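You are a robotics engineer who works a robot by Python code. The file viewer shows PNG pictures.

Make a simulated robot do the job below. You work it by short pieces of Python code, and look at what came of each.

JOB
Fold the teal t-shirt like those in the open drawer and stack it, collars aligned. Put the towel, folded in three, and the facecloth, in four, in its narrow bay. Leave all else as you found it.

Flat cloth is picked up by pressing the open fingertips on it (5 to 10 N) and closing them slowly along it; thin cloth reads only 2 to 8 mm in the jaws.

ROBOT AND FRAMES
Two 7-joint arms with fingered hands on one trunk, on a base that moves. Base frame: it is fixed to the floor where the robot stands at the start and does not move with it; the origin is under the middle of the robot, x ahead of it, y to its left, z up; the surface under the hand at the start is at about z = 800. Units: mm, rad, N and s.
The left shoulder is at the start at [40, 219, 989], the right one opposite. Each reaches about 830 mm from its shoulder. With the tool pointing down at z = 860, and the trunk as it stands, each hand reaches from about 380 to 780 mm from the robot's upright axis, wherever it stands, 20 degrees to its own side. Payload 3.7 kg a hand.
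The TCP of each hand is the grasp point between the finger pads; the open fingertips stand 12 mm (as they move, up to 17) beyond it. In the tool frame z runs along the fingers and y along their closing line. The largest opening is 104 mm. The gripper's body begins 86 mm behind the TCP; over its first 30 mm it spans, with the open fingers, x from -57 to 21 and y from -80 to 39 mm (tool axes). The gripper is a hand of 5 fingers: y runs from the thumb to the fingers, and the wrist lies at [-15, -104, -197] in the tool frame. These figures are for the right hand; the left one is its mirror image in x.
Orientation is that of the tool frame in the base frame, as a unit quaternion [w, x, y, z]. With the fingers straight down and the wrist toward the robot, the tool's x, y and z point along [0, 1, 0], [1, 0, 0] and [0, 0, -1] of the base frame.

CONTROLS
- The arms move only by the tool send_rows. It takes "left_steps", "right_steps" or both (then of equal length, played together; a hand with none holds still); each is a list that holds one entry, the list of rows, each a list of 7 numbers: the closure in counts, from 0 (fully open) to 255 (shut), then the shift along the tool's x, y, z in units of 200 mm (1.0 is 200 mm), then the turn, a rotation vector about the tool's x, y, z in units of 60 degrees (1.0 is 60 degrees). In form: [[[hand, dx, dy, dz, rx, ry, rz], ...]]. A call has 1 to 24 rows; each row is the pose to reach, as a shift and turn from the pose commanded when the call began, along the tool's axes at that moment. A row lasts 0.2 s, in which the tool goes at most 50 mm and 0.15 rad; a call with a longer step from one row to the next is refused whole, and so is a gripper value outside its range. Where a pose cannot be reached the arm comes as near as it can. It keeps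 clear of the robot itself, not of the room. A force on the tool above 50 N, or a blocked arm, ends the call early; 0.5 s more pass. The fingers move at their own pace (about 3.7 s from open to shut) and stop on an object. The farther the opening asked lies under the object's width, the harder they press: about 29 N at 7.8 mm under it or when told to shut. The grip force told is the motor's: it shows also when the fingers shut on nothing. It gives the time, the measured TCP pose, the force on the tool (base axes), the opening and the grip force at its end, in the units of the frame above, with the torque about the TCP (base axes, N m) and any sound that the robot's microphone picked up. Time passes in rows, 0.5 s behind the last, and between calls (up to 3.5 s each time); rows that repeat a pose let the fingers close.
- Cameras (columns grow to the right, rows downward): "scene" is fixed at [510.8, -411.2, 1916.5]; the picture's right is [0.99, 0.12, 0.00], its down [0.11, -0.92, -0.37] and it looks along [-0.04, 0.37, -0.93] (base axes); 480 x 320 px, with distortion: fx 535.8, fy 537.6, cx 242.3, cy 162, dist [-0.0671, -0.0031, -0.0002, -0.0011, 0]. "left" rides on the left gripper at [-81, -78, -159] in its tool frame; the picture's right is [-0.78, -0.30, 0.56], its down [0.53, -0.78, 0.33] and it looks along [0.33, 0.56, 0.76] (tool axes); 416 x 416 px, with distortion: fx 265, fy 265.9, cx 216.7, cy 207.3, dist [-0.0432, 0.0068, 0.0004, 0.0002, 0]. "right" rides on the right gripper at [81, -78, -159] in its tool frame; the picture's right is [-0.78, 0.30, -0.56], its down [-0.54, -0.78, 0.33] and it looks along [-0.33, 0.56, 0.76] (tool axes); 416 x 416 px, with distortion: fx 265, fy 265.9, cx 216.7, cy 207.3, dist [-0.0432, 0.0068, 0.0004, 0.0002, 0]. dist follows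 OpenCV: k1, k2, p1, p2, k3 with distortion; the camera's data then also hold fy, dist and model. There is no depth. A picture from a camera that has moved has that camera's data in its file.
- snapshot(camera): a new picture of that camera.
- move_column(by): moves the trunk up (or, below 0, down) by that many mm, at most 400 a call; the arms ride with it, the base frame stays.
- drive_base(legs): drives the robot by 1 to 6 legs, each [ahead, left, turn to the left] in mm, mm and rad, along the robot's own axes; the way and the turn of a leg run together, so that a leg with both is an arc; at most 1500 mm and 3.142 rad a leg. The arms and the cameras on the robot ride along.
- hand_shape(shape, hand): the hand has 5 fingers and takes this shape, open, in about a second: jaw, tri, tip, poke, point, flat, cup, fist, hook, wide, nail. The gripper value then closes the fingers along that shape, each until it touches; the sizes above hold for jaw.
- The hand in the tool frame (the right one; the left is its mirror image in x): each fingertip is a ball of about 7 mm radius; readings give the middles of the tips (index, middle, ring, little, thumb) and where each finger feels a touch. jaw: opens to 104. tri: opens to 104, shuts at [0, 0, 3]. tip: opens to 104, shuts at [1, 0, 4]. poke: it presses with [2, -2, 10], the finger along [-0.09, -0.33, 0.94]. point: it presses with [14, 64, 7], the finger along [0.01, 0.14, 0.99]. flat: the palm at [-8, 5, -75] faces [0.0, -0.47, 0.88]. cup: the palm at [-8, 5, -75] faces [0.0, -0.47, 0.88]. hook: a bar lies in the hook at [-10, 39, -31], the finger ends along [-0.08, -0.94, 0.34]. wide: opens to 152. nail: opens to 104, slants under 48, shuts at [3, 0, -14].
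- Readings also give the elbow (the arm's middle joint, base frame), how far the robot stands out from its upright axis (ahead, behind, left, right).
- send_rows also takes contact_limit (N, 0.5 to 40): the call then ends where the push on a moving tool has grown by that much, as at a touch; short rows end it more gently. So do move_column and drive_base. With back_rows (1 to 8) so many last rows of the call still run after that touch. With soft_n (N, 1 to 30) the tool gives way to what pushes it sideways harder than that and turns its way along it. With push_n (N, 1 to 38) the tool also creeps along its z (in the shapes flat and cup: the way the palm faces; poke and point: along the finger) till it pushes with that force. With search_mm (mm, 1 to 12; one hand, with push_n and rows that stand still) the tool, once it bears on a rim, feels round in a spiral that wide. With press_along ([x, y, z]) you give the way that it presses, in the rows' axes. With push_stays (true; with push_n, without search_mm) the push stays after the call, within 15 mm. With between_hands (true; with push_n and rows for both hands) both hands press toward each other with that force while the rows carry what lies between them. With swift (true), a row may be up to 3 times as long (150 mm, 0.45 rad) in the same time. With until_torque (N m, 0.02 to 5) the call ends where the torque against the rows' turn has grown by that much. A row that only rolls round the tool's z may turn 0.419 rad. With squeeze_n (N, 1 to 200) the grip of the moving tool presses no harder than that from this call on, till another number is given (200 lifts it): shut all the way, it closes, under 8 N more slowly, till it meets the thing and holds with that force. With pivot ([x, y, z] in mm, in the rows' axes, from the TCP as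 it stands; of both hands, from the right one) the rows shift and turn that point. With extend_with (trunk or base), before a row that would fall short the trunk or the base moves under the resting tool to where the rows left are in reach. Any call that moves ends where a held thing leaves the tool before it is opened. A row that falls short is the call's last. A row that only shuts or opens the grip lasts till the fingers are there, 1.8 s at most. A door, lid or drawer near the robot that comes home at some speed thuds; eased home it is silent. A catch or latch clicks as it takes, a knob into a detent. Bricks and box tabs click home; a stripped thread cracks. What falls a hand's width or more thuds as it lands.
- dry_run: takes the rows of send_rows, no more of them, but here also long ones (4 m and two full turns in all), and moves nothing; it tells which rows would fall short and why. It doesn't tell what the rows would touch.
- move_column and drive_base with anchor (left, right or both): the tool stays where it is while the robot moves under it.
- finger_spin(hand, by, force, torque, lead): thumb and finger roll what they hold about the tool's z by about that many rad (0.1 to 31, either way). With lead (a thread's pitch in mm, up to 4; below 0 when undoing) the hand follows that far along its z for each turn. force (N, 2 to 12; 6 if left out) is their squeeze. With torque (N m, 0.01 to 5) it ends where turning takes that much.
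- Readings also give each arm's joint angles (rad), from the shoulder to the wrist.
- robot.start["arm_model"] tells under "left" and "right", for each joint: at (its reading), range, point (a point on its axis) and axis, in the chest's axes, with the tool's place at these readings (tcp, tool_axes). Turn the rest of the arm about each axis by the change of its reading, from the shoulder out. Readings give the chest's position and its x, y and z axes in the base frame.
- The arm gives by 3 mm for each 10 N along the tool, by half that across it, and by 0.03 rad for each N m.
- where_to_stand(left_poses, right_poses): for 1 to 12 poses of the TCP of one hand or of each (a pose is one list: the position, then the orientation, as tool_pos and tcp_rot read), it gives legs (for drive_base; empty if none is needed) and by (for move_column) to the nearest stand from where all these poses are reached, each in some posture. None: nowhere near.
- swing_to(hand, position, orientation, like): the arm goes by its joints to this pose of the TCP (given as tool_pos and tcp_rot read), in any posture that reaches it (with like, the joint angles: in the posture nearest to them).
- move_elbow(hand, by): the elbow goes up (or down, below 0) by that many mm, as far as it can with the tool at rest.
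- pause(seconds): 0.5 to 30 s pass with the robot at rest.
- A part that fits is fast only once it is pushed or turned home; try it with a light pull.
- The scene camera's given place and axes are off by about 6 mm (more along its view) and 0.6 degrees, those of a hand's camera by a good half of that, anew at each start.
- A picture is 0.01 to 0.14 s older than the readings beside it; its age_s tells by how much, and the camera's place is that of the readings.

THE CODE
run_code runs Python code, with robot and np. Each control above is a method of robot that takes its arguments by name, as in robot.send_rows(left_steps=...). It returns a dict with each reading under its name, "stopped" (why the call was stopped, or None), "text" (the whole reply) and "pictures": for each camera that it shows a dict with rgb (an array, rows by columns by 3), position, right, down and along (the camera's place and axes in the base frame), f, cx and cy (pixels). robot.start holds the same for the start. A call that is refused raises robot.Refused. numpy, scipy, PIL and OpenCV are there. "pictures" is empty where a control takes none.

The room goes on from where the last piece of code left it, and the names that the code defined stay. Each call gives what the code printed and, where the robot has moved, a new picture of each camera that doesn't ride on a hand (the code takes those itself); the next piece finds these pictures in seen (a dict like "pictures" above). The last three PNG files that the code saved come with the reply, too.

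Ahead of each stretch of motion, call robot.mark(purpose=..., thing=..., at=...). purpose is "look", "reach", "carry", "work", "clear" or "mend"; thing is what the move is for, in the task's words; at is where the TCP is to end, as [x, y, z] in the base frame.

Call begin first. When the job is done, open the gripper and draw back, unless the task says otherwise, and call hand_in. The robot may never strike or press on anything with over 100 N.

Request:
begin()

```text
The code runs in /workdir/runs/start0.
clock: 0.0
left_tool_pos: [588.4, 106.0, 960.3]
left_tcp_rot: [-0.001, 0.709, 0.705, 0.001]
left_wrist_force: [0.0, 0.0, 0.0]
left_ft_torque: [0.0, 0.0, 0.0]
left_finger_gap: 103.6
left_finger_force: 0.1
left_shape: jaw
left_fingertips: [[-6.0, 57.9, 3.3], [11.3, 59.7, 3.6], [27.5, 59.8, 0.0], [44.0, 56.2, -18.7], [-0.1, -59.9, 2.1]]
left_joint angles: [1.618, 0.415, -1.068, 1.447, 1.0, -1.703, 0.848]
left_elbow: [336.9, 331.0, 1012.9]
right_tool_pos: [393.9, -298.7, 944.3]
right_tcp_rot: [-0.001, 0.705, 0.709, 0.002]
right_wrist_force: [0.0, 0.0, 0.0]
right_ft_torque: [0.0, 0.0, 0.0]
right_finger_gap: 103.6
right_finger_force: 0.2
right_shape: jaw
right_fingertips: [[5.7, 58.2, 2.7], [-11.0, 59.8, 3.9], [-27.7, 58.9, -0.6], [-42.8, 56.9, -18.4], [0.0, -58.6, 2.5]]
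right_joint angles: [1.412, 1.276, -0.764, 2.227, -1.724, 1.712, -2.295]
right_elbow: [146.9, -519.0, 987.0]
trunk travel left (down, up): [-226.0, 246.0]
robot x, y, heading: [1.6, -2.3, -0.002]
stands out: [670.0, 430.0, 410.0, 590.0]
chest position: [1.4, -1.1, 988.5]
chest axes: [[1.0, 0.0, -0.0014], [0.0, 1.0, 0.0011], [0.0014, -0.0011, 1.0]]
at 0 s; pictures: scene
```

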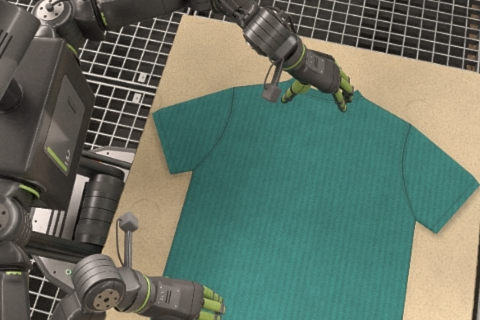

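```python
import numpy as np, cv2, json
from PIL import Image
print(robot.start.keys())
for k,v in robot.start.items():
    if k not in ('pictures',): print(k, v)
P={}
for c in ['scene','left','right']:
    r=robot.snapshot(camera=c)
    p=r['pictures'][c]
    P[c]=p
    print({k:v for k,v in p.items() if k!='rgb'})
    im=Image.fromarray(p['rgb']); im=im.resize((im.width*2+ (im.width if c=='scene' else 0),im.height*2+(im.height if c=='scene' else 0)),Image.LANCZOS); im.save(f'{c}.png')
```

```text
dict_keys(['stopped', 'text', 'clock', 'left_tool_pos', 'left_tcp_rot', 'left_wrist_force', 'left_ft_torque', 'left_finger_gap', 'left_finger_force', 'left_shape', 'left_fingertips', 'left_joint angles', 'left_elbow', 'right_tool_pos', 'right_tcp_rot', 'right_wrist_force', 'right_ft_torque', 'right_finger_gap', 'right_finger_force', 'right_shape', 'right_fingertips', 'right_joint angles', 'right_elbow', 'trunk travel left (down, up)', 'robot x, y, heading', 'stands out', 'chest position', 'chest axes', 'pictures', 'arm_model'])
stopped None
text clock: 0.0
left_tool_pos: [588.4, 106.0, 960.3]
left_tcp_rot: [-0.001, 0.709, 0.705, 0.001]
left_wrist_force: [0.0, 0.0, 0.0]
left_ft_torque: [0.0, 0.0, 0.0]
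left_finger_gap: 103.6
left_finger_force: 0.1
left_shape: jaw
left_fingertips: [[-6.0, 57.9, 3.3], [11.3, 59.7, 3.6], [27.5, 59.8, 0.0], [44.0, 56.2, -18.7], [-0.1, -59.9, 2.1]]
left_joint angles: [1.618, 0.415, -1.068, 1.447, 1.0, -1.703, 0.848]
left_elbow: [336.9, 331.0, 1012.9]
right_tool_pos: [393.9, -298.7, 944.3]
right_tcp_rot: [-0.001, 0.705, 0.709, 0.002]
right_wrist_force: [0.0, 0.0, 0.0]
right_ft_torque: [0.0, 0.0, 0.0]
right_finger_gap: 103.6
right_finger_force: 0.2
right_shape: jaw
right_fingertips: [[5.7, 58.2, 2.7], [-11.0, 59.8, 3.9], [-27.7, 58.9, -0.6], [-42.8, 56.9, -18.4], [0.0, -58.6, 2.5]]
right_joint angles: [1.412, 1.276, -0.764, 2.227, -1.724, 1.712, -2.295]
right_elbow: [146.9, -519.0, 987.0]
trunk travel left (down, up): [-226.0, 246.0]
robot x, y, heading: [1.6, -2.3, -0.002]
stands out: [670.0, 430.0, 410.0, 590.0]
chest position: [1.4, -1.1, 988.5]
chest axes: [[1.0, 0.0, -0.0014], [0.0, 1.0, 0.0011], [0.0014, -0.0011, 1.0]]
clock 0.0
left_tool_pos [588.4, 106.0, 960.3]
left_tcp_rot [-0.001, 0.709, 0.705, 0.001]
left_wrist_force [0.0, 0.0, 0.0]
left_ft_torque [0.0, 0.0, 0.0]
left_finger_gap 103.6
left_finger_force 0.1
left_shape jaw
left_fingertips [[-6.0, 57.9, 3.3], [11.3, 59.7, 3.6], [27.5, 59.8, 0.0], [44.0, 56.2, -18.7], [-0.1, -59.9, 2.1]]
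left_joint angles [1.618, 0.415, -1.068, 1.447, 1.0, -1.703, 0.848]
left_elbow [336.9, 331.0, 1012.9]
right_tool_pos [393.9, -298.7, 944.3]
right_tcp_rot [-0.001, 0.705, 0.709, 0.002]
right_wrist_force [0.0, 0.0, 0.0]
right_ft_torque [0.0, 0.0, 0.0]
right_finger_gap 103.6
right_finger_force 0.2
right_shape jaw
right_fingertips [[5.7, 58.2, 2.7], [-11.0, 59.8, 3.9], [-27.7, 58.9, -0.6], [-42.8, 56.9, -18.4], [0.0, -58.6, 2.5]]
right_joint angles [1.412, 1.276, -0.764, 2.227, -1.724, 1.712, -2.295]
right_elbow [146.9, -519.0, 987.0]
trunk travel left (down, up) [-226.0, 246.0]
robot x, y, heading [1.6, -2.3, -0.002]
stands out [670.0, 430.0, 410.0, 590.0]
chest position [1.4, -1.1, 988.5]
chest axes [[1.0, 0.0, -0.0014], [0.0, 1.0, 0.0011], [0.0014, -0.0011, 1.0]]
arm_model {'left': {'at': [1.61844, 0.41486, -1.06797, 1.44723, 1.00025, -1.70309, 0.84823], 'range': [[-1.15192, 2.96706], [-0.40143, 2.56563], [-2.56563, 2.56563], [0.03491, 2.51327], [-2.86234, 2.86234], [-2.00713, 2.00713], [-3.00197, 3.00197]], 'point': [[38.6, 151.7, 0.5], [38.6, 220.2, 0.4], [125.6, 258.6, 4.6], [335.2, 332.1, 24.5], [393.7, 272.2, 71.1], [481.1, 123.7, 170.8], [514.3, 123.5, 127.0]], 'axis': [[0.0, -1.0, 0.0011], [-0.049, 0.0011, 0.9988], [-0.9141, -0.4031, -0.0444], [0.2369, -0.442, -0.8652], [-0.4393, 0.7456, -0.5011], [-0.6014, -0.6585, -0.4525], [-0.6036, 0.0034, 0.7973]], 'slides': [False, False, False, False, False, False, False], 'tcp': [585.9, 108.1, -26.2], 'tool_axes': [[0.005, 1.0, -0.0005], [1.0, -0.005, 0.0022], [0.0022, -0.0005, -1.0]]}, 'right': {'at': [1.41162, 1.27496, -0.76445, 2.22669, -1.72473, 1.71182, -2.29441], 'range': [[-1.15192, 2.96706], [-0.40143, 2.56563], [-2.56563, 2.56563], [0.03491, 2.51327], [-2.86234, 2.86234], [-2.00713, 2.00713], [-3.00197, 3.00197]],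 'point': [[38.6, -149.5, 0.8], [38.6, -218.0, 0.9], [66.0, -309.1, -3.4], [145.3, -517.4, -1.1], [199.7, -460.4, 53.3], [285.8, -312.3, 154.8], [319.2, -312.1, 111.0]], 'axis': [[0.0, -1.0, 0.0011], [-0.1571, -0.0011, -0.9876], [0.2879, -0.9566, -0.0447], [-0.5732, -0.2095, 0.7922], [0.4324, 0.7438, 0.5096], [-0.5999, 0.6593, -0.4532], [0.6056, 0.004, -0.7957]], 'slides': [False, False, False, False, False, False, False], 'tcp': [391.2, -296.6, -41.9], 'tool_axes': [[-0.0053, 1.0, 0.001], [1.0, 0.0053, 0.0048], [0.0048, 0.001, -1.0]]}}
{'position': array([ 510.8, -411.2, 1916.5]), 'right': array([0.9933, 0.116 , 0.    ]), 'down': array([ 0.1077, -0.9224, -0.3708]), 'along': array([-0.043 ,  0.3683, -0.9287]), 'f': 535.8, 'cx': 242.3, 'cy': 162.0, 'fy': 537.6, 'dist': array([-0.0671, -0.0031, -0.0002, -0.0011,  0.    ]), 'model': 'radial', 'age_s': 0.041}
{'position': array([ 509.5,   25.4, 1119.2]), 'right': array([-0.3002, -0.7741, -0.5573]), 'down': array([-0.774 ,  0.5392, -0.332 ]), 'along': array([ 0.5574,  0.3317, -0.7611]), 'f': 265.0, 'cx': 216.7, 'cy': 207.3, 'fy': 265.9, 'dist': array([-0.0432,  0.0068,  0.0004,  0.0002,  0.    ]), 'model': 'radial', 'age_s': 0.021}
{'position': array([ 314.7, -217.7, 1103.4]), 'right': array([ 0.2986, -0.7758,  0.5558]), 'down': array([-0.7733, -0.538 , -0.3356]), 'along': array([ 0.5593, -0.3296, -0.7606]), 'f': 265.0, 'cx': 216.7, 'cy': 207.3, 'fy': 265.9, 'dist': array([-0.0432,  0.0068,  0.0004,  0.0002,  0.    ]), 'model': 'radial', 'age_s': 0.033}
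at 0 s; pictures: scene.png, left.png, right.png
```

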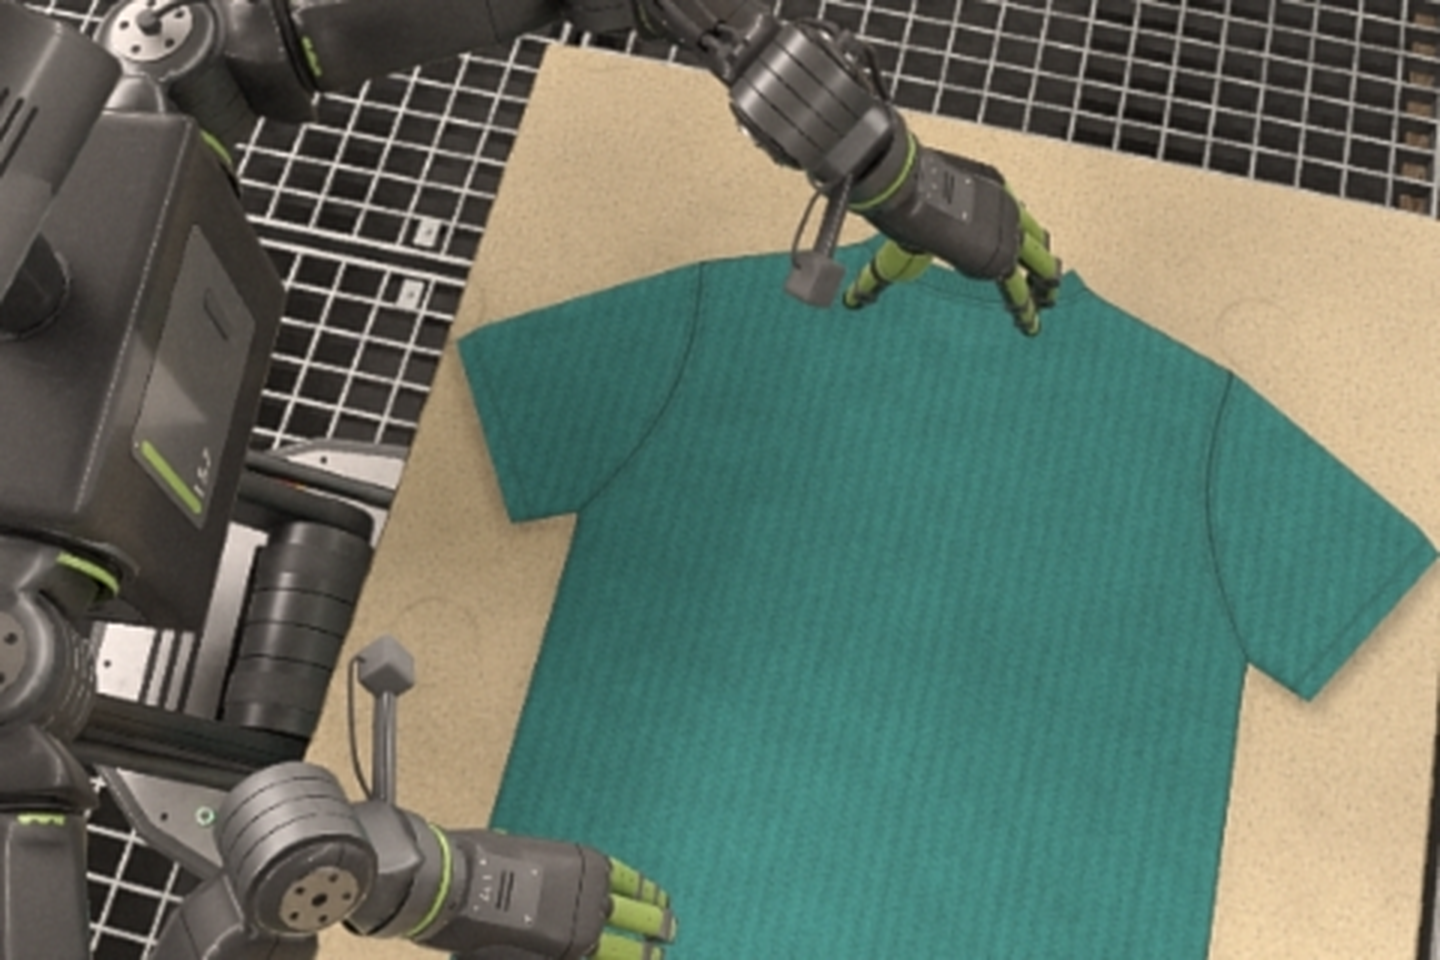

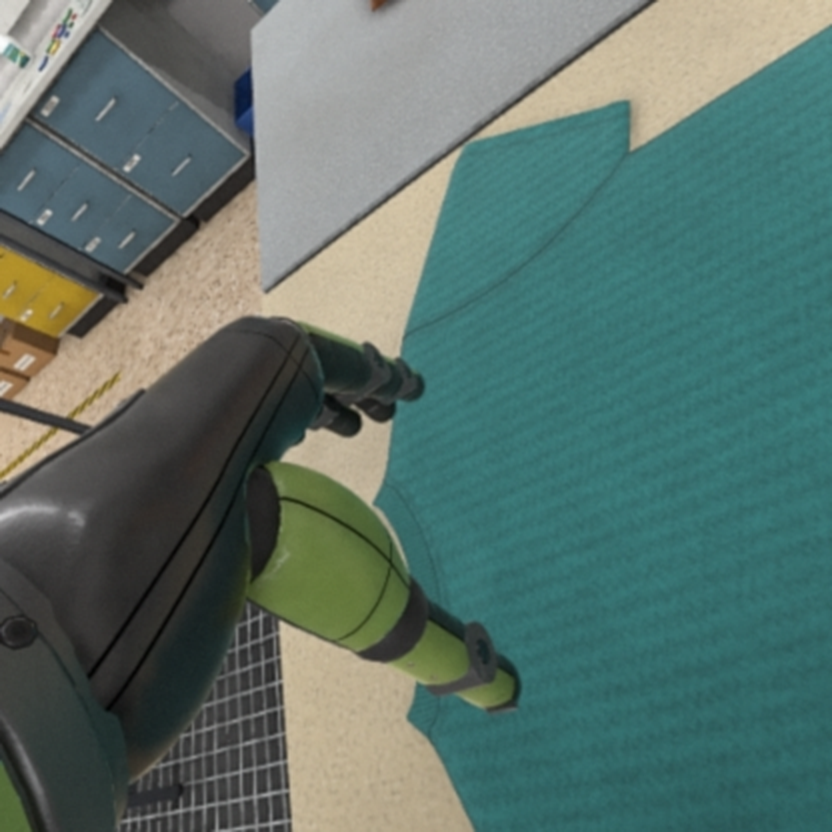

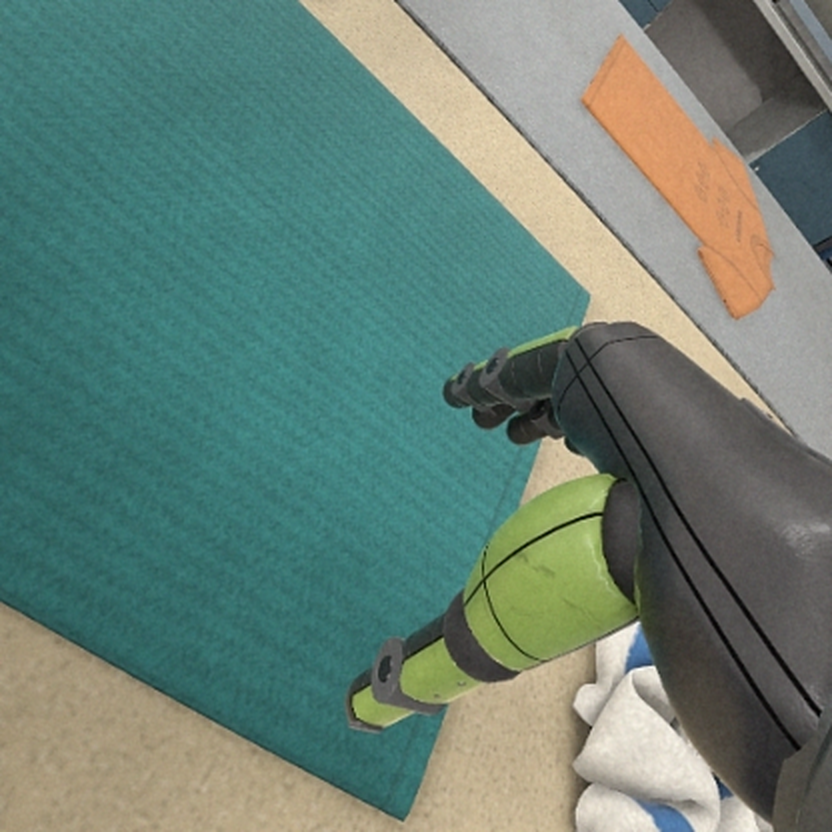

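```python
from scipy.spatial.transform import Rotation as Rot
from PIL import ImageDraw
def proj(p,X):
    X=np.asarray(X,float); d=X-np.array(p['position'])
    x=d@np.array(p['right']); y=d@np.array(p['down']); z=d@np.array(p['along'])
    zz=np.where(z>1e-3,z,np.nan)
    a=x/zz; b=y/zz
    k1,k2,p1,p2,k3=p['dist']
    r2=a*a+b*b; f=1+k1*r2+k2*r2**2+k3*r2**3
    u=a*f+2*p1*a*b+p2*(r2+2*a*a); v=b*f+p1*(r2+2*b*b)+2*p2*a*b
    bad=r2>2.2
    u=np.where(bad,np.nan,u)
    return np.stack([p['f']*u+p['cx'],p['fy']*v+p['cy']],-1)
def ray(p,uv):
    K=np.array([[p['f'],0,p['cx']],[0,p['fy'],p['cy']],[0,0,1]])
    n=cv2.undistortPoints(np.array(uv,float).reshape(-1,1,2),K,np.array(p['dist'])).reshape(-1,2)
    d=n[:,:1]*np.array(p['right'])+n[:,1:]*np.array(p['down'])+np.array(p['along'])
    return d
def unproj(p,uv,z=800):
    d=ray(p,uv); o=np.array(p['position'])
    t=(z-o[2])/d[:,2]
    return (o+d*t[:,None])
def topdown(p,xr=(100,1100),yr=(-900,400),z=800,s=1.0):
    # image: up = +x, left = +y
    xs=np.arange(xr[1],xr[0],-1/s); ys=np.arange(yr[1],yr[0],-1/s)
    Y,X=np.meshgrid(ys,xs)
    uv=proj(p,np.stack([X,Y,np.full_like(X,z)],-1))
    uv=np.nan_to_num(uv,nan=-10).astype(np.float32)
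    return cv2.remap(p['rgb'],uv[...,0],uv[...,1],cv2.INTER_CUBIC,borderValue=(0,0,0))
def grid(img,xr,yr,s=1.0,step=100):
    im=Image.fromarray(img); d=ImageDraw.Draw(im,'RGBA')
    for x in range(int(np.ceil(xr[0]/step)*step),int(xr[1])+1,step):
        r=(xr[1]-x)*s; d.line([(0,r),(im.width,r)],fill=(255,255,0,70)); d.text((2,r),str(x),fill=(255,0,0,255))
    for y in range(int(np.ceil(yr[0]/step)*step),int(yr[1])+1,step):
        c=(yr[1]-y)*s; d.line([(c,0),(c,im.height)],fill=(255,255,0,70)); d.text((c+2,2),str(y),fill=(255,0,0,255))
    return im
def td(p,name,xr=(100,1100),yr=(-900,400),z=800,s=1.0,step=100):
    im=grid(topdown(p,xr,yr,z,s),xr,yr,s,step); im.save(name); return im
td(P['scene'],'a.png'); td(P['left'],'b.png',xr=(100,1600),yr=(-1000,500),s=0.8); td(P['right'],'c.png',xr=(100,1600),yr=(-1300,200),s=0.8)
```

```text
at 0 s; pictures: a.png, b.png, c.png
```

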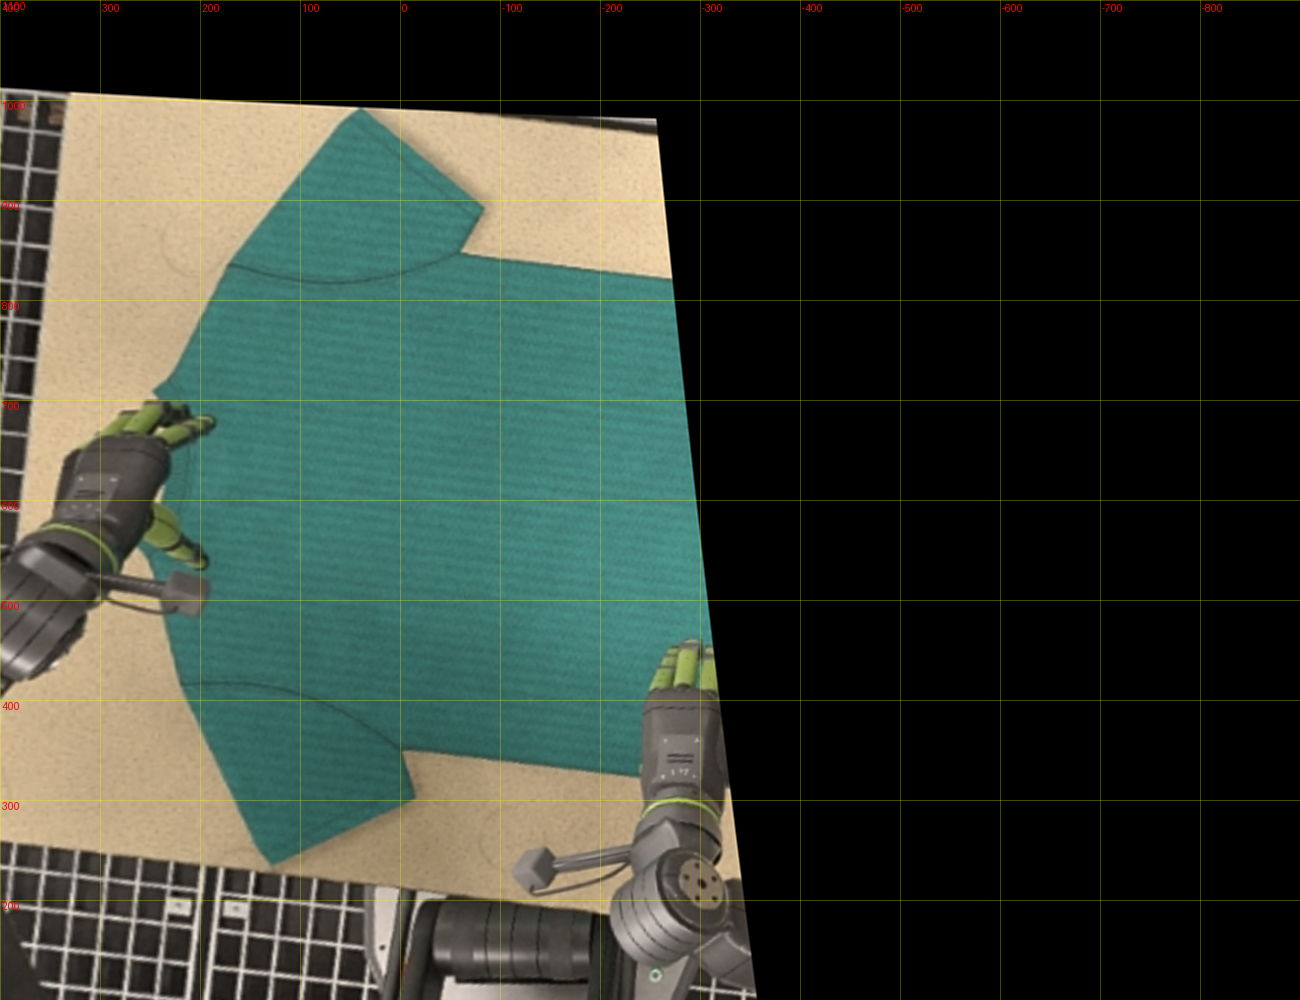

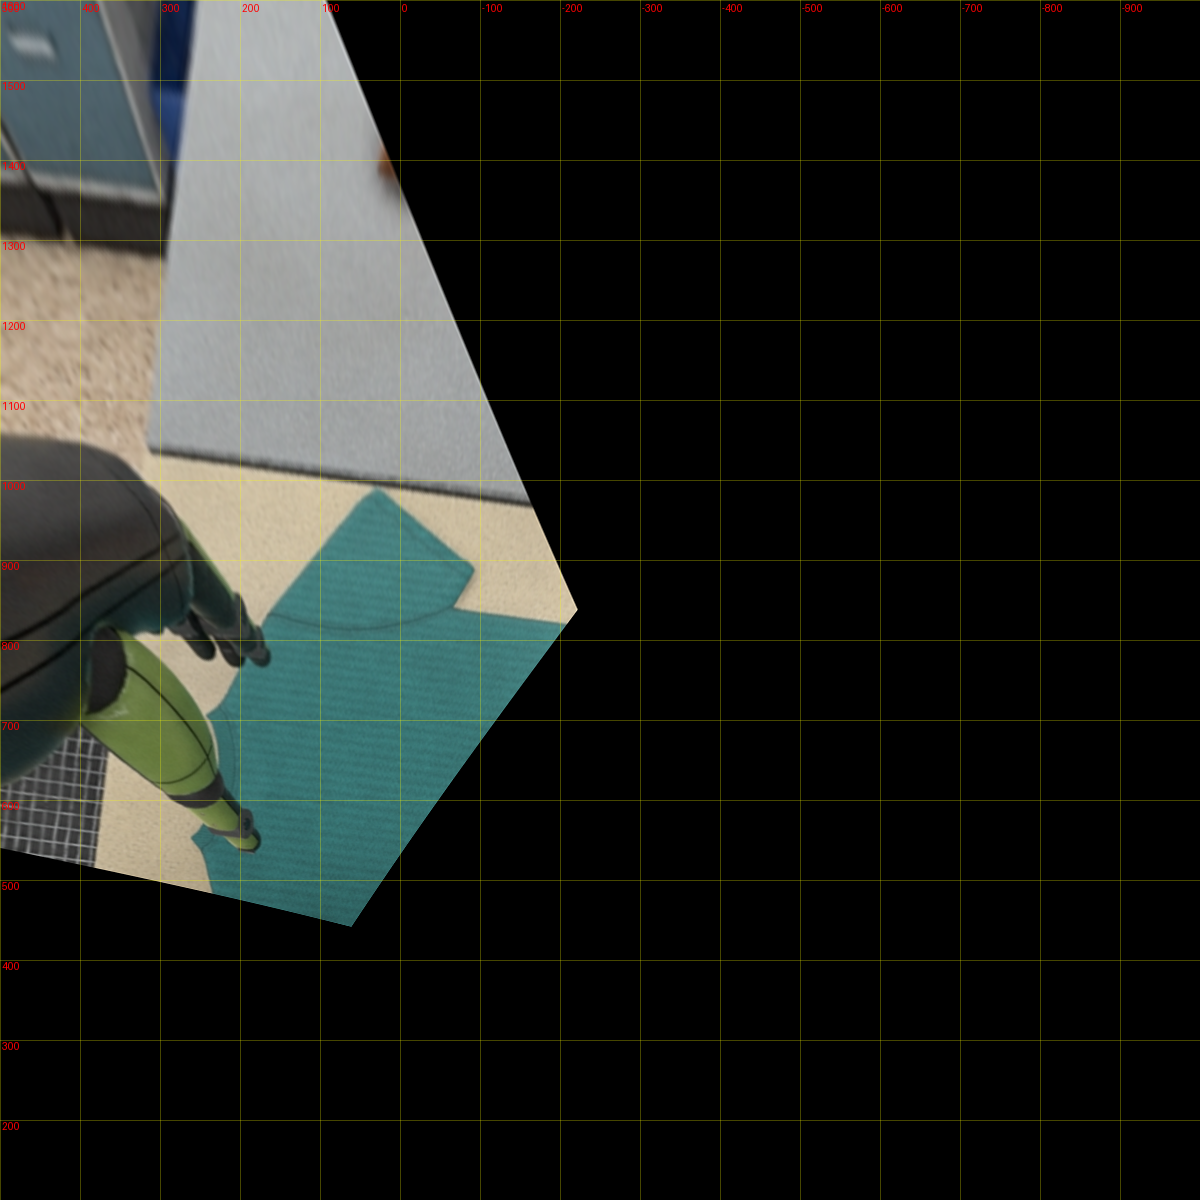

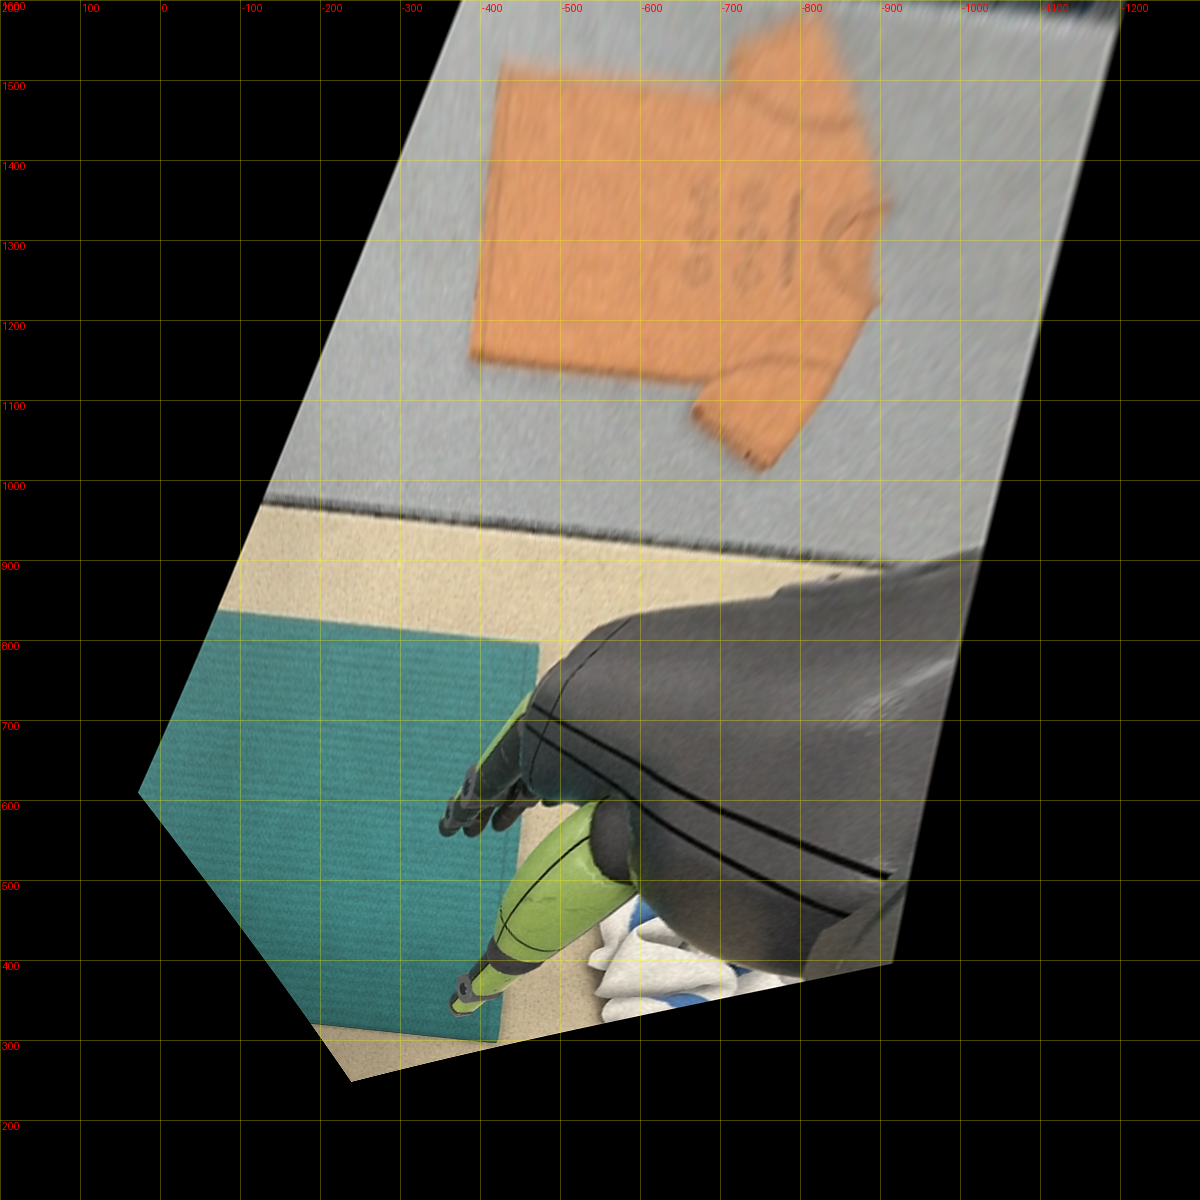

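```python
from scipy.spatial.transform import Slerp
S=dict(robot.start)   # latest readings
def q2R(q): return Rot.from_quat([q[1],q[2],q[3],q[0]])
def R2q(R):
    q=R.as_quat(); return [float(q[3]),float(q[0]),float(q[1]),float(q[2])]
RD=Rot.from_matrix(np.array([[0,1,0],[1,0,0],[0,0,-1]],float).T)
def ori(yaw=0,pitch=0,roll=0):
    # yaw about base z (deg); pitch>0: fingers tip forward (away from wrist); roll about the heading
    return Rot.from_euler('z',yaw,degrees=True)*Rot.from_euler('y',-pitch,degrees=True)*Rot.from_euler('x',roll,degrees=True)*RD
def pose(h): return np.array(S[h+'_tool_pos'],float), q2R(S[h+'_tcp_rot'])
CMD={h:pose(h) for h in ('left','right')}
GR={'left':0,'right':0}
def upd(r,show=True):
    for k,v in r.items():
        if k not in('pictures',): S[k]=v
    if show: brief(r)
    return r
def brief(r):
    print('t',r.get('clock'),'stopped:',r.get('stopped'),'base',r.get('robot x, y, heading'),'chest',r.get('chest position'))
    for h in ('left','right'):
        if h+'_tool_pos' in r:
            R=q2R(r[h+'_tcp_rot'])
            print(' ',h,r[h+'_tool_pos'],'z',np.round(R.as_matrix()[:,2],2),'y',np.round(R.as_matrix()[:,1],2),'F',r[h+'_wrist_force'],'gap',r[h+'_finger_gap'],'gf',r[h+'_finger_force'],'elb',r.get(h+'_elbow'))
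    extra=[l for l in r['text'].split('\n') if not any(l.startswith(k) for k in ('clock','left_','right_','trunk travel','robot x','stands out','chest'))]
    ex2=[l for l in r['text'].split('\n') if (l.startswith('left_') or l.startswith('right_')) and not any(k in l for k in ('tool_pos','tcp_rot','wrist_force','ft_torque','finger_gap','finger_force','shape','fingertips','joint angles','elbow'))]
    if extra or ex2: print('  ',extra+ex2)
def torows(h,poses,base=None):
    p0,R0=base if base is not None else CMD[h]
    rows=[]
    for p,R,g in poses:
        d=R0.inv().apply(np.array(p,float)-p0)/200; rv=(R0.inv()*R).as_rotvec()/(np.pi/3)
        rows.append([float(g)]+[float(x) for x in d]+[float(x) for x in rv])
    return rows
def line(a,b,n,g0,g1=None,ease=True):
    (p0,R0),(p1,R1)=a,b
    if g1 is None: g1=g0
    sl=Slerp([0,1],Rot.concatenate([R0,R1])); out=[]
    for i in range(1,n+1):
        t=i/n
        if ease: t=0.5*t+0.5*(0.5-0.5*np.cos(np.pi*t))
        out.append((np.array(p0)+(np.array(p1,float)-p0)*t,sl(min(t,1)),g0+(g1-g0)*t))
    return out
def nrows(a,b,v=36,w=0.11):
    return max(1,int(np.ceil(max(np.linalg.norm(np.array(b[0],float)-a[0])/v,(a[1].inv()*b[1]).magnitude()/w))))
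def sync(h=None):
    for k in ([h] if h else ['left','right']): CMD[k]=pose(k)
def play(L=None,R=None,show=True,**kw):
    n=len(L if L is not None else R)
    nch=int(np.ceil(n/24)); sz=int(np.ceil(n/nch)); r=None
    for i in range(0,n,sz):
        a={}
        if L is not None: a['left_steps']=[torows('left',L[i:i+sz])]
        if R is not None: a['right_steps']=[torows('right',R[i:i+sz])]
        r=robot.send_rows(**a,**kw); upd(r,False)
        for h,Q in (('left',L),('right',R)):
            if Q is not None:
                q=Q[i:i+sz][-1]; GR[h]=q[2]
                sync(h)
        if r['stopped']: break
    if show: brief(r)
    return r
def dry(L=None,R=None):
    a={}
    if L is not None: a['left_steps']=[torows('left',L)]
    if R is not None: a['right_steps']=[torows('right',R)]
    r=robot.dry_run(**a); print(r['text']); return r
def snap(c,name=None,k=2):
    p=robot.snapshot(camera=c)['pictures'][c]; P[c]=p
    if name:
        im=Image.fromarray(p['rgb']); im.resize((int(im.width*k),int(im.height*k)),Image.LANCZOS).save(name)
    return p
CAM={'right':(np.array([81,-78,-159.]),np.array([-0.33,0.56,0.76])),'left':(np.array([-81,-78,-159.]),np.array([0.33,0.56,0.76]))}
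for yaw,pit,pos in [(-70,0,(380,-520,1230)),(-70,10,(380,-520,1230)),(-60,10,(380,-550,1250))]:
    R=ori(yaw,pit); print(np.array(pos)+R.apply(CAM['right'][0]),R.apply(CAM['right'][1]))
    dry(R=line(CMD['right'],(pos,R),12,0))
```

```text
[ 429.4375311  -419.00034397 1389.        ] [-0.11856728 -0.63909451 -0.76      ]
every row is in reach
right fingertips at the last pose, as now bent (base frame): [[404.0, -571.0, 1229.0], [388.0, -578.0, 1228.0], [372.0, -583.0, 1232.0], [357.0, -587.0, 1251.0], [358.0, -463.0, 1229.0]]
[ 420.39962659 -394.1689054  1373.03987487] [-0.07633978 -0.75511362 -0.65121091]
every row is in reach
right fingertips at the last pose, as now bent (base frame): [[404.0, -571.0, 1239.0], [388.0, -577.0, 1238.0], [372.0, -583.0, 1242.0], [356.0, -583.0, 1260.0], [359.0, -464.0, 1219.0]]
[ 397.93552521 -419.06524093 1393.03987487] [ 0.0559441  -0.75689802 -0.65121091]
every row is in reach
right fingertips at the last pose, as now bent (base frame): [[412.0, -595.0, 1259.0], [398.0, -605.0, 1258.0], [383.0, -613.0, 1262.0], [367.0, -616.0, 1280.0], [349.0, -498.0, 1239.0]]
at 0 s; pictures: scene
```

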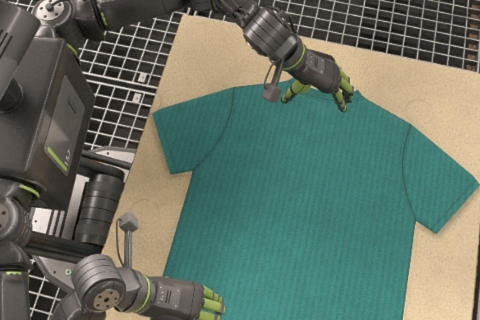

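```python
robot.mark(purpose='look',thing='open drawer, towel and facecloth',at=[380,-520,1230])
play(R=line(CMD['right'],((380,-520,1230),ori(-78,6)),14,0))
p=snap('right','a.png',2.4)
td(p,'b.png',xr=(-400,1100),yr=(-2000,-200),s=0.7)
```

```text
t 3.9 stopped: None base [1.6, -2.3, -0.002] chest [1.3, -1.1, 988.8]
  left [588.3, 105.9, 960.2] z [-0.  0. -1.] y [ 1.   -0.01 -0.  ] F [0.0, -0.1, -0.1] gap 103.6 gf 0.1 elb [336.9, 331.0, 1012.9]
  right [379.2, -518.8, 1231.6] z [ 0.02 -0.1  -0.99] y [ 0.21 -0.97  0.1 ] F [0.0, 0.1, 0.1] gap 103.6 gf 0.2 elb [117.1, -417.2, 1225.9]
   ["right joints allow a turn about the tool's z of: [0.175, -0.873]"]
at 4 s; pictures: scene, a.png, b.png
```

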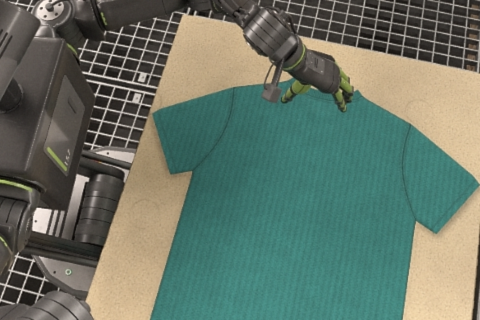

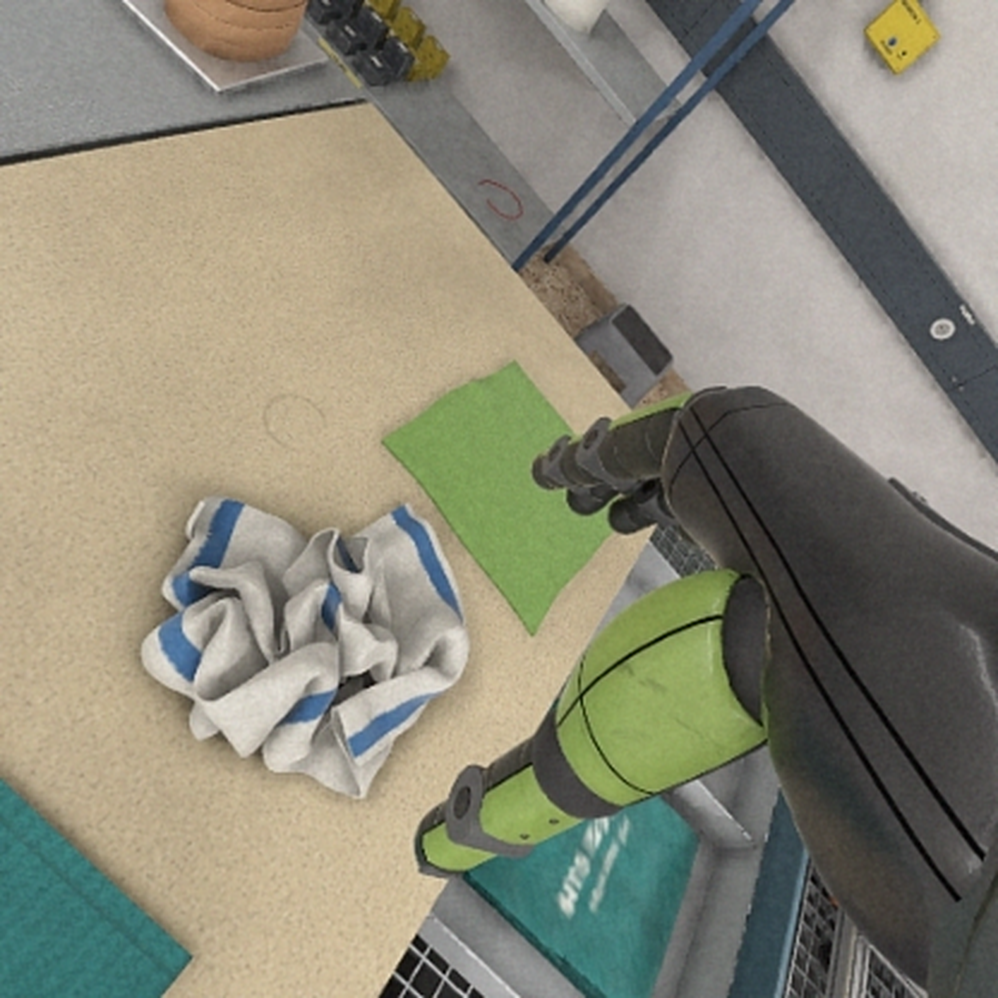

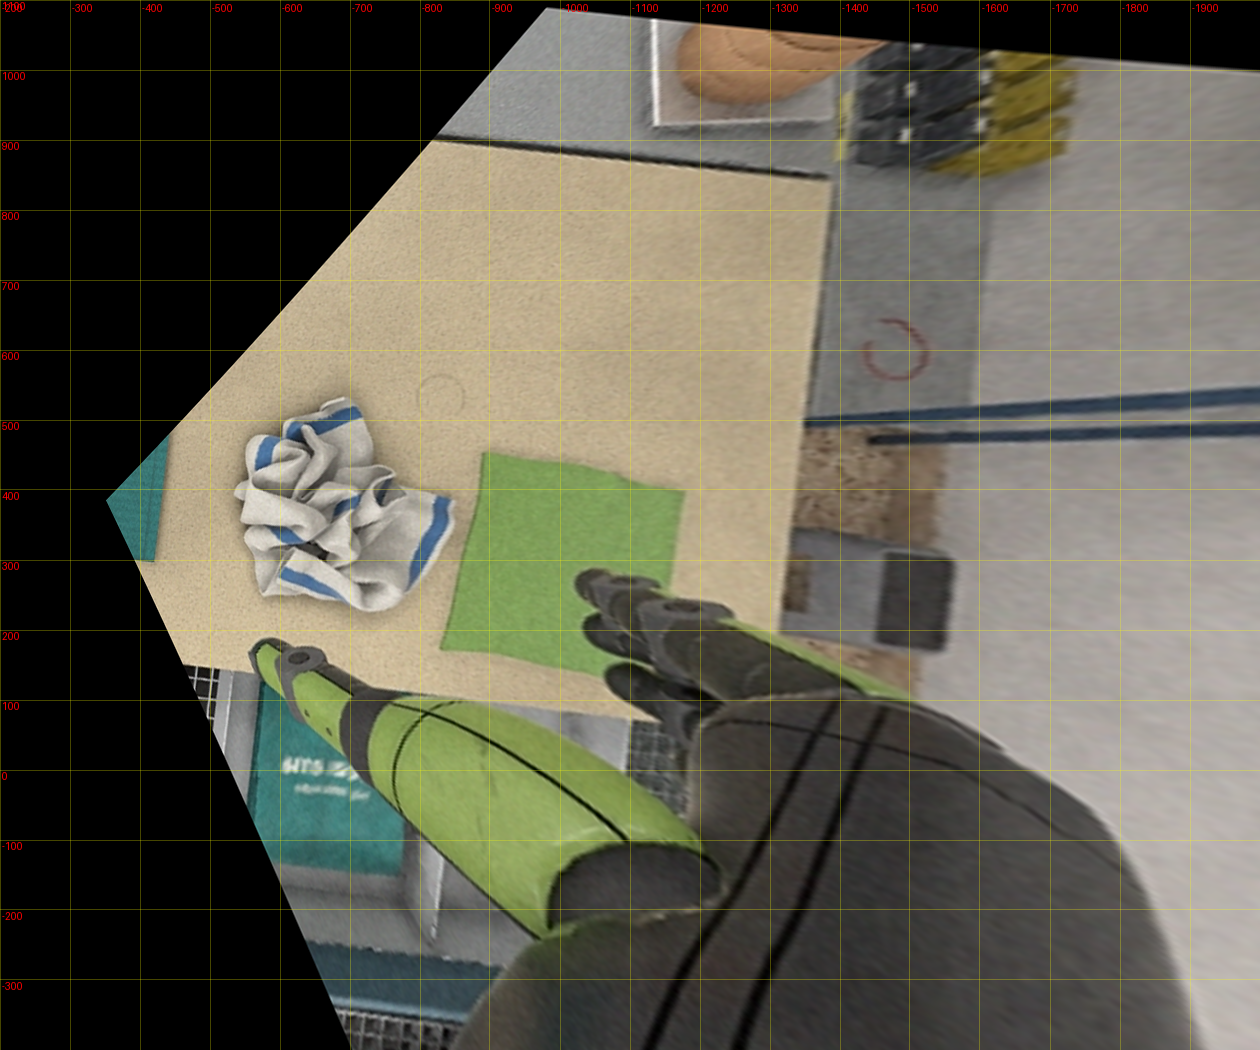

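```python
V1=P['right']; SC0=seen['scene']
print(S['right_joint angles'])
HM=np.zeros((416,416),np.uint8)
poly=np.array([(530,455),(700,385),(760,380),(998,540),(998,998),(930,998),(790,830),(765,750),(520,860),(420,880),(412,830),(540,740),(590,640),(640,540),(560,510)])/2.4
cv2.fillPoly(HM,[poly.astype(np.int32)],1)
def camat(h,pos,R):
    s=1 if h=='right' else -1
    p=dict(P[h]); 
    p['position']=np.array(pos)+R.apply([81*s,-78,-159])
    if h=='right': p['right']=R.apply([-0.78,0.30,-0.56]); p['down']=R.apply([-0.54,-0.78,0.33]); p['along']=R.apply([-0.33,0.56,0.76])
    else: p['right']=R.apply([-0.78,-0.30,0.56]); p['down']=R.apply([0.53,-0.78,0.33]); p['along']=R.apply([0.33,0.56,0.76])
    return p
def vis(h,pos,R,X):
    uv=proj(camat(h,pos,R),X); ok=np.isfinite(uv).all(1)
    uv=np.nan_to_num(uv,nan=-5)
    ok&=(uv>4).all(1)&(uv<412).all(1)
    m=HM if h=='right' else HM[:,::-1]
    ii=np.clip(uv.astype(int),0,415)
    return ok&(m[ii[:,1],ii[:,0]]==0)
X=np.array([(x,y+0.11*x*-1*-1,660) for x in np.linspace(-350,100,8) for y in np.linspace(-1250,-570,10)])
res=[]
for x in range(-300,301,50):
  for y in range(-800,-399,50):
    for z in (1050,1120,1200):
      for yaw in (-130,-115,-100,-85,-70):
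        for pit in (-15,0,15):
          for rol in (-15,0,15):
            R=ori(yaw,pit,rol); v=vis('right',(x,y,z),R,X).mean()
            if v>0.93:
                c=camat('right',(x,y,z),R)['position']
                res.append((round(np.linalg.norm(c-np.array([-130,-850,660]))),round(v,2),x,y,z,yaw,pit,rol))
res.sort(); print(len(res)); 
for r in res[:25]: print(r)
```

```text
[2.882, 0.719, -2.327, 1.018, -1.78, 2.016, -2.103]
2599
(592, np.float64(0.96), -50, -750, 1050, -130, -15, 0)
(596, np.float64(0.94), -50, -750, 1050, -115, -15, 0)
(597, np.float64(0.94), 0, -800, 1050, -115, -15, -15)
(601, np.float64(0.95), -200, -700, 1050, -115, -15, 15)
(602, np.float64(0.94), -150, -700, 1050, -115, -15, 15)
(605, np.float64(0.94), -200, -700, 1050, -100, -15, 15)
(613, np.float64(0.95), -150, -650, 1050, -130, -15, 15)
(615, np.float64(0.94), 50, -800, 1050, -130, -15, -15)
(617, np.float64(0.94), -150, -650, 1050, -115, -15, 15)
(617, np.float64(0.94), -100, -650, 1050, -130, -15, 15)
(617, np.float64(0.96), -200, -650, 1050, -115, -15, 15)
(619, np.float64(0.94), 0, -700, 1050, -100, -15, -15)
(619, np.float64(0.94), 50, -750, 1050, -130, 0, -15)
(620, np.float64(0.94), 0, -700, 1050, -100, 0, -15)
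(620, np.float64(0.95), 50, -800, 1050, -115, -15, -15)
(620, np.float64(0.98), 0, -700, 1050, -130, 0, 0)
(621, np.float64(0.95), -200, -650, 1050, -100, -15, 15)
(622, np.float64(0.94), -300, -700, 1050, -85, -15, 15)
(625, np.float64(0.95), 50, -750, 1050, -115, -15, -15)
(625, np.float64(0.95), 50, -750, 1050, -115, 0, -15)
(625, np.float64(0.96), -250, -650, 1050, -100, -15, 15)
(626, np.float64(0.96), -50, -650, 1050, -115, 0, 0)
(630, np.float64(0.98), -250, -650, 1050, -85, -15, 15)
(631, np.float64(0.95), -150, -600, 1050, -130, -15, 15)
(634, np.float64(0.94), -100, -600, 1050, -115, 0, 0)
at 4 s; pictures: none, as the robot has not moved
```

```python
for pos,o in [((-50,-650,1060),(-115,0,0)),((0,-700,1060),(-120,0,0)),((-20,-720,1060),(-115,-10,0))]:
    print(pos,o); dry(R=line(CMD['right'],(pos,ori(*o)),14,0))
```

```text
(-50, -650, 1060) (-115, 0, 0)
right hand would fall short: row 2, 3, 4, 5, 6, 7, 8, 9, 10, 11, 12, 13, 14 (row 2: joint 1, 6 at its end (1 is at the shoulder); short by 29.0 mm and 0.035 rad; another posture of the arm reaches the last pose; with extend_with the robot looks for a place from which the rows are in reach)
right fingertips at the last pose, as now bent (base frame): [[-69.0, -706.0, 1056.0], [-85.0, -700.0, 1055.0], [-100.0, -692.0, 1059.0], [-113.0, -684.0, 1078.0], [-25.0, -597.0, 1056.0]]
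(0, -700, 1060) (-120, 0, 0)
right hand would fall short: row 2, 3, 4, 5, 6, 7, 8, 9, 10, 11, 12, 13, 14 (row 2: joint 1, 6 at its end (1 is at the shoulder); short by 24.0 mm and 0.035 rad; another posture of the arm reaches the last pose; with extend_with the robot looks for a place from which the rows are in reach)
right fingertips at the last pose, as now bent (base frame): [[-24.0, -754.0, 1056.0], [-39.0, -746.0, 1055.0], [-54.0, -738.0, 1059.0], [-66.0, -729.0, 1078.0], [30.0, -650.0, 1057.0]]
(-20, -720, 1060) (-115, -10, 0)
right hand would fall short: row 2, 3, 4, 5, 6, 7, 8, 9, 10, 11, 12, 13, 14 (row 2: joint 1, 6 at its end (1 is at the shoulder); short by 26.0 mm and 0.035 rad; another posture of the arm reaches the last pose; with extend_with the robot looks for a place from which the rows are in reach)
right fingertips at the last pose, as now bent (base frame): [[-38.0, -775.0, 1046.0], [-54.0, -768.0, 1045.0], [-70.0, -762.0, 1049.0], [-84.0, -756.0, 1068.0], [5.0, -668.0, 1067.0]]
at 4 s; pictures: scene
```

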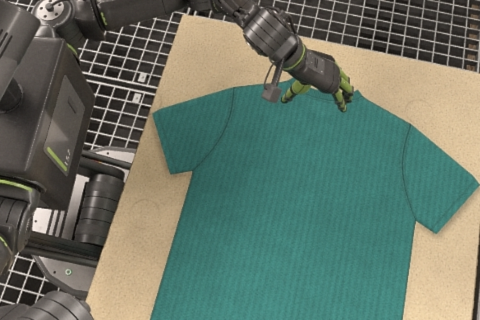

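```python
from scipy.optimize import least_squares
AM=robot.start['arm_model']
def rodr(a,t):
    K=np.array([[0,-a[2],a[1]],[a[2],0,-a[0]],[-a[1],a[0],0]]); return np.eye(3)+np.sin(t)*K+(1-np.cos(t))*K@K
AMn={h:dict(at=np.array(AM[h]['at']),rng=np.array(AM[h]['range']),pt=np.array(AM[h]['point']),ax=np.array(AM[h]['axis'])/np.linalg.norm(AM[h]['axis'],axis=1)[:,None],tcp=np.array(AM[h]['tcp']),R=Rot.from_matrix(np.array(AM[h]['tool_axes']).T).as_matrix()) for h in AM}
def chest(): return np.array(S['chest position'],float), np.array(S['chest axes'],float).T
def fk(h,q,ch=None):
    m=AMn[h]; c,C=ch if ch is not None else chest()
    R=np.eye(3); t=np.zeros(3); pts=[]
    for i in range(7):
        pts.append(R@m['pt'][i]+t)
        Ri=rodr(m['ax'][i],q[i]-m['at'][i]); t=t+R@(m['pt'][i]-Ri@m['pt'][i]); R=R@Ri
    return c+C@(R@m['tcp']+t), C@R@m['R'], c+np.array(pts)@C.T
def ik(h,p,R,q0,ch=None,w=1.0,marg=0.03):
    m=AMn[h]; Rm=R.as_matrix(); lo=m['rng'][:,0]+marg; hi=m['rng'][:,1]-marg
    q0=np.clip(q0,lo+1e-4,hi-1e-4)
    def f(q):
        a,B,_=fk(h,q,ch); E=B@Rm.T
        return np.r_[a-p,200*(E-np.eye(3)).ravel()*0.7,w*(q-q0)]
    s=least_squares(f,q0,bounds=(lo,hi),max_nfev=60)
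    r=f(s.x); return s.x,np.linalg.norm(r[:12])
def iks(h,p,R,ch=None,n=25,seed=0):
    m=AMn[h]; rs=np.random.RandomState(seed); out=[]
    for i in range(n):
        q,e=ik(h,np.array(p,float),R,rs.uniform(m['rng'][:,0],m['rng'][:,1]),ch,w=0.1)
        if e<2: out.append(q)
    return out
def margin(h,q):
    m=AMn[h]['rng']; return np.minimum(q-m[:,0],m[:,1]-q).min()
np.set_printoptions(precision=2,suppress=True,linewidth=170)
q=np.array(S['right_joint angles']); print(fk('right',q)[0],S['right_tool_pos'],fk('right',q)[2])
for pos,o in [((-50,-650,1060),(-115,0,0)),((0,-720,1060),(-120,0,0))]:
    print(pos)
    sol=iks('right',pos,ori(*o))
    sol.sort(key=lambda s:np.abs(s-q).sum())
    for s in sol[:12]: print(s,round(margin('right',s),2),fk('right',s)[2][3])
```

```text
[ 377.61 -517.43 1233.13] [379.2, -518.8, 1231.6] [[  39.9  -150.6   989.39]
 [  39.88 -219.1   989.39]
 [  58.3  -281.83 1058.63]
 [ 116.91 -417.05 1225.84]
 [ 184.11 -422.75 1293.81]
 [ 337.48 -398.85 1418.54]
 [ 345.19 -435.6  1378.24]]
(-50, -650, 1060)
[ 2.25  0.63  0.67  1.72 -1.79 -1.37 -0.67] 0.64 [ 223.01 -416.58 1158.21]
[ 2.12  0.77  0.59  1.72 -1.64 -1.55 -0.7 ] 0.45 [ 218.44 -448.61 1117.75]
[ 2.1   0.8   0.58  1.72 -1.62 -1.58 -0.7 ] 0.42 [ 216.53 -453.63 1111.15]
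[ 2.57  0.35  0.89  1.72 -2.21 -0.98 -0.48] 0.4 [ 188.79 -342.79 1241.5 ]
[ 1.91  0.99  0.51  1.72 -1.42 -1.83 -0.69] 0.18 [ 190.63 -489.59 1061.14]
[ 1.88  1.01  0.51  1.72 -1.4  -1.86 -0.68] 0.15 [ 186.01 -493.61 1055.16]
[ 1.77  1.12  0.5   1.72 -1.29 -1.98 -0.65] 0.03 [ 164.65 -508.27 1032.37]
[ 1.77  1.12  0.5   1.72 -1.29 -1.98 -0.65] 0.03 [ 164.65 -508.27 1032.37]
[-0.99  2.4  -2.54  1.72 -1.67 -1.51 -0.7 ] 0.03 [ 220.46 -441.92 1126.45]
[2.1  0.79 0.58 1.72 1.52 1.58 2.44] 0.43 [ 216.92 -452.73 1112.31]
[2.4  0.48 0.77 1.72 1.16 1.17 2.54] 0.46 [ 213.6  -379.36 1201.93]
[2.72 0.24 1.02 1.72 0.67 0.84 2.84] 0.17 [ 153.59 -312.33 1271.19]
(0, -720, 1060)
[ 2.93  0.31  1.39  1.45  0.02  0.82 -2.72] 0.04 [  97.99 -335.35 1279.46]
[ 2.86  0.33  1.33  1.45  0.16  0.83 -2.82] 0.11 [ 116.62 -339.39 1273.42]
[ 2.75  0.36  1.23  1.45  0.38  0.86 -2.97] 0.03 [ 143.66 -347.77 1260.87]
[ 2.75  0.36  1.23  1.45  0.38  0.86 -2.97] 0.03 [ 143.66 -347.77 1260.87]
[ 2.75  0.36  1.23  1.45  0.38  0.86 -2.97] 0.03 [ 143.66 -347.77 1260.87]
[ 2.13  0.72  0.74  1.45 -1.77 -1.4  -0.31] 0.61 [ 225.92 -438.53 1124.57]
[ 2.06  0.78  0.7   1.45 -1.67 -1.48 -0.32] 0.52 [ 223.4  -451.21 1105.49]
[ 2.49  0.47  1.02  1.45 -2.28 -1.03 -0.12] 0.47 [ 197.51 -378.6  1214.65]
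[ 1.99  0.85  0.65  1.45 -1.58 -1.58 -0.33] 0.43 [ 217.55 -464.57 1085.39]
[ 1.87  0.95  0.59  1.45 -1.44 -1.71 -0.32] 0.3 [ 203.42 -482.97 1057.68]
[ 1.83  0.98  0.57  1.45 -1.39 -1.75 -0.31] 0.25 [ 197.29 -488.74 1048.98]
[ 1.59  1.17  0.52  1.45 -1.11 -1.98 -0.24] 0.03 [ 154.25 -515.   1009.39]
at 4 s; pictures: none, as the robot has not moved
```

```python
rs=np.random.RandomState(1); m=AMn['right']; res=[]
qs=np.array(robot.start['right_joint angles'])
X=np.array([(x,y+0.11*x,660) for x in np.linspace(-350,100,6) for y in np.linspace(-1250,-570,8)])
for i in range(60000):
    qq=(q+qs)/2+rs.randn(7)*np.array([.7,.5,.7,.5,.6,.5,.6])
    if margin('right',qq)<0.15: continue
    a,B,pts=fk('right',qq)
    if a[2]<980 or a[1]>-450 or pts[3][2]<930 or pts[3][1]>-330: continue
    R=Rot.from_matrix(B); v=vis('right',a,R,X).mean()
    if v>0.9:
        c=camat('right',a,R)['position']
        res.append((np.linalg.norm(c-np.array([-130,-850,660]))+100*np.abs(qq-(q+qs)/2).max()-600*v,v,qq,a,c,B))
res.sort(key=lambda t:t[0]); print(len(res))
for r in res[:12]: print(round(r[0]),round(r[1],2),r[2],r[3],r[4],r[5][:,2],r[5][:,1])
```

```text
code5:19: RuntimeWarning: invalid value encountered in cast
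  ii=np.clip(uv.astype(int),0,415)
0
at 4 s; pictures: none, as the robot has not moved
```

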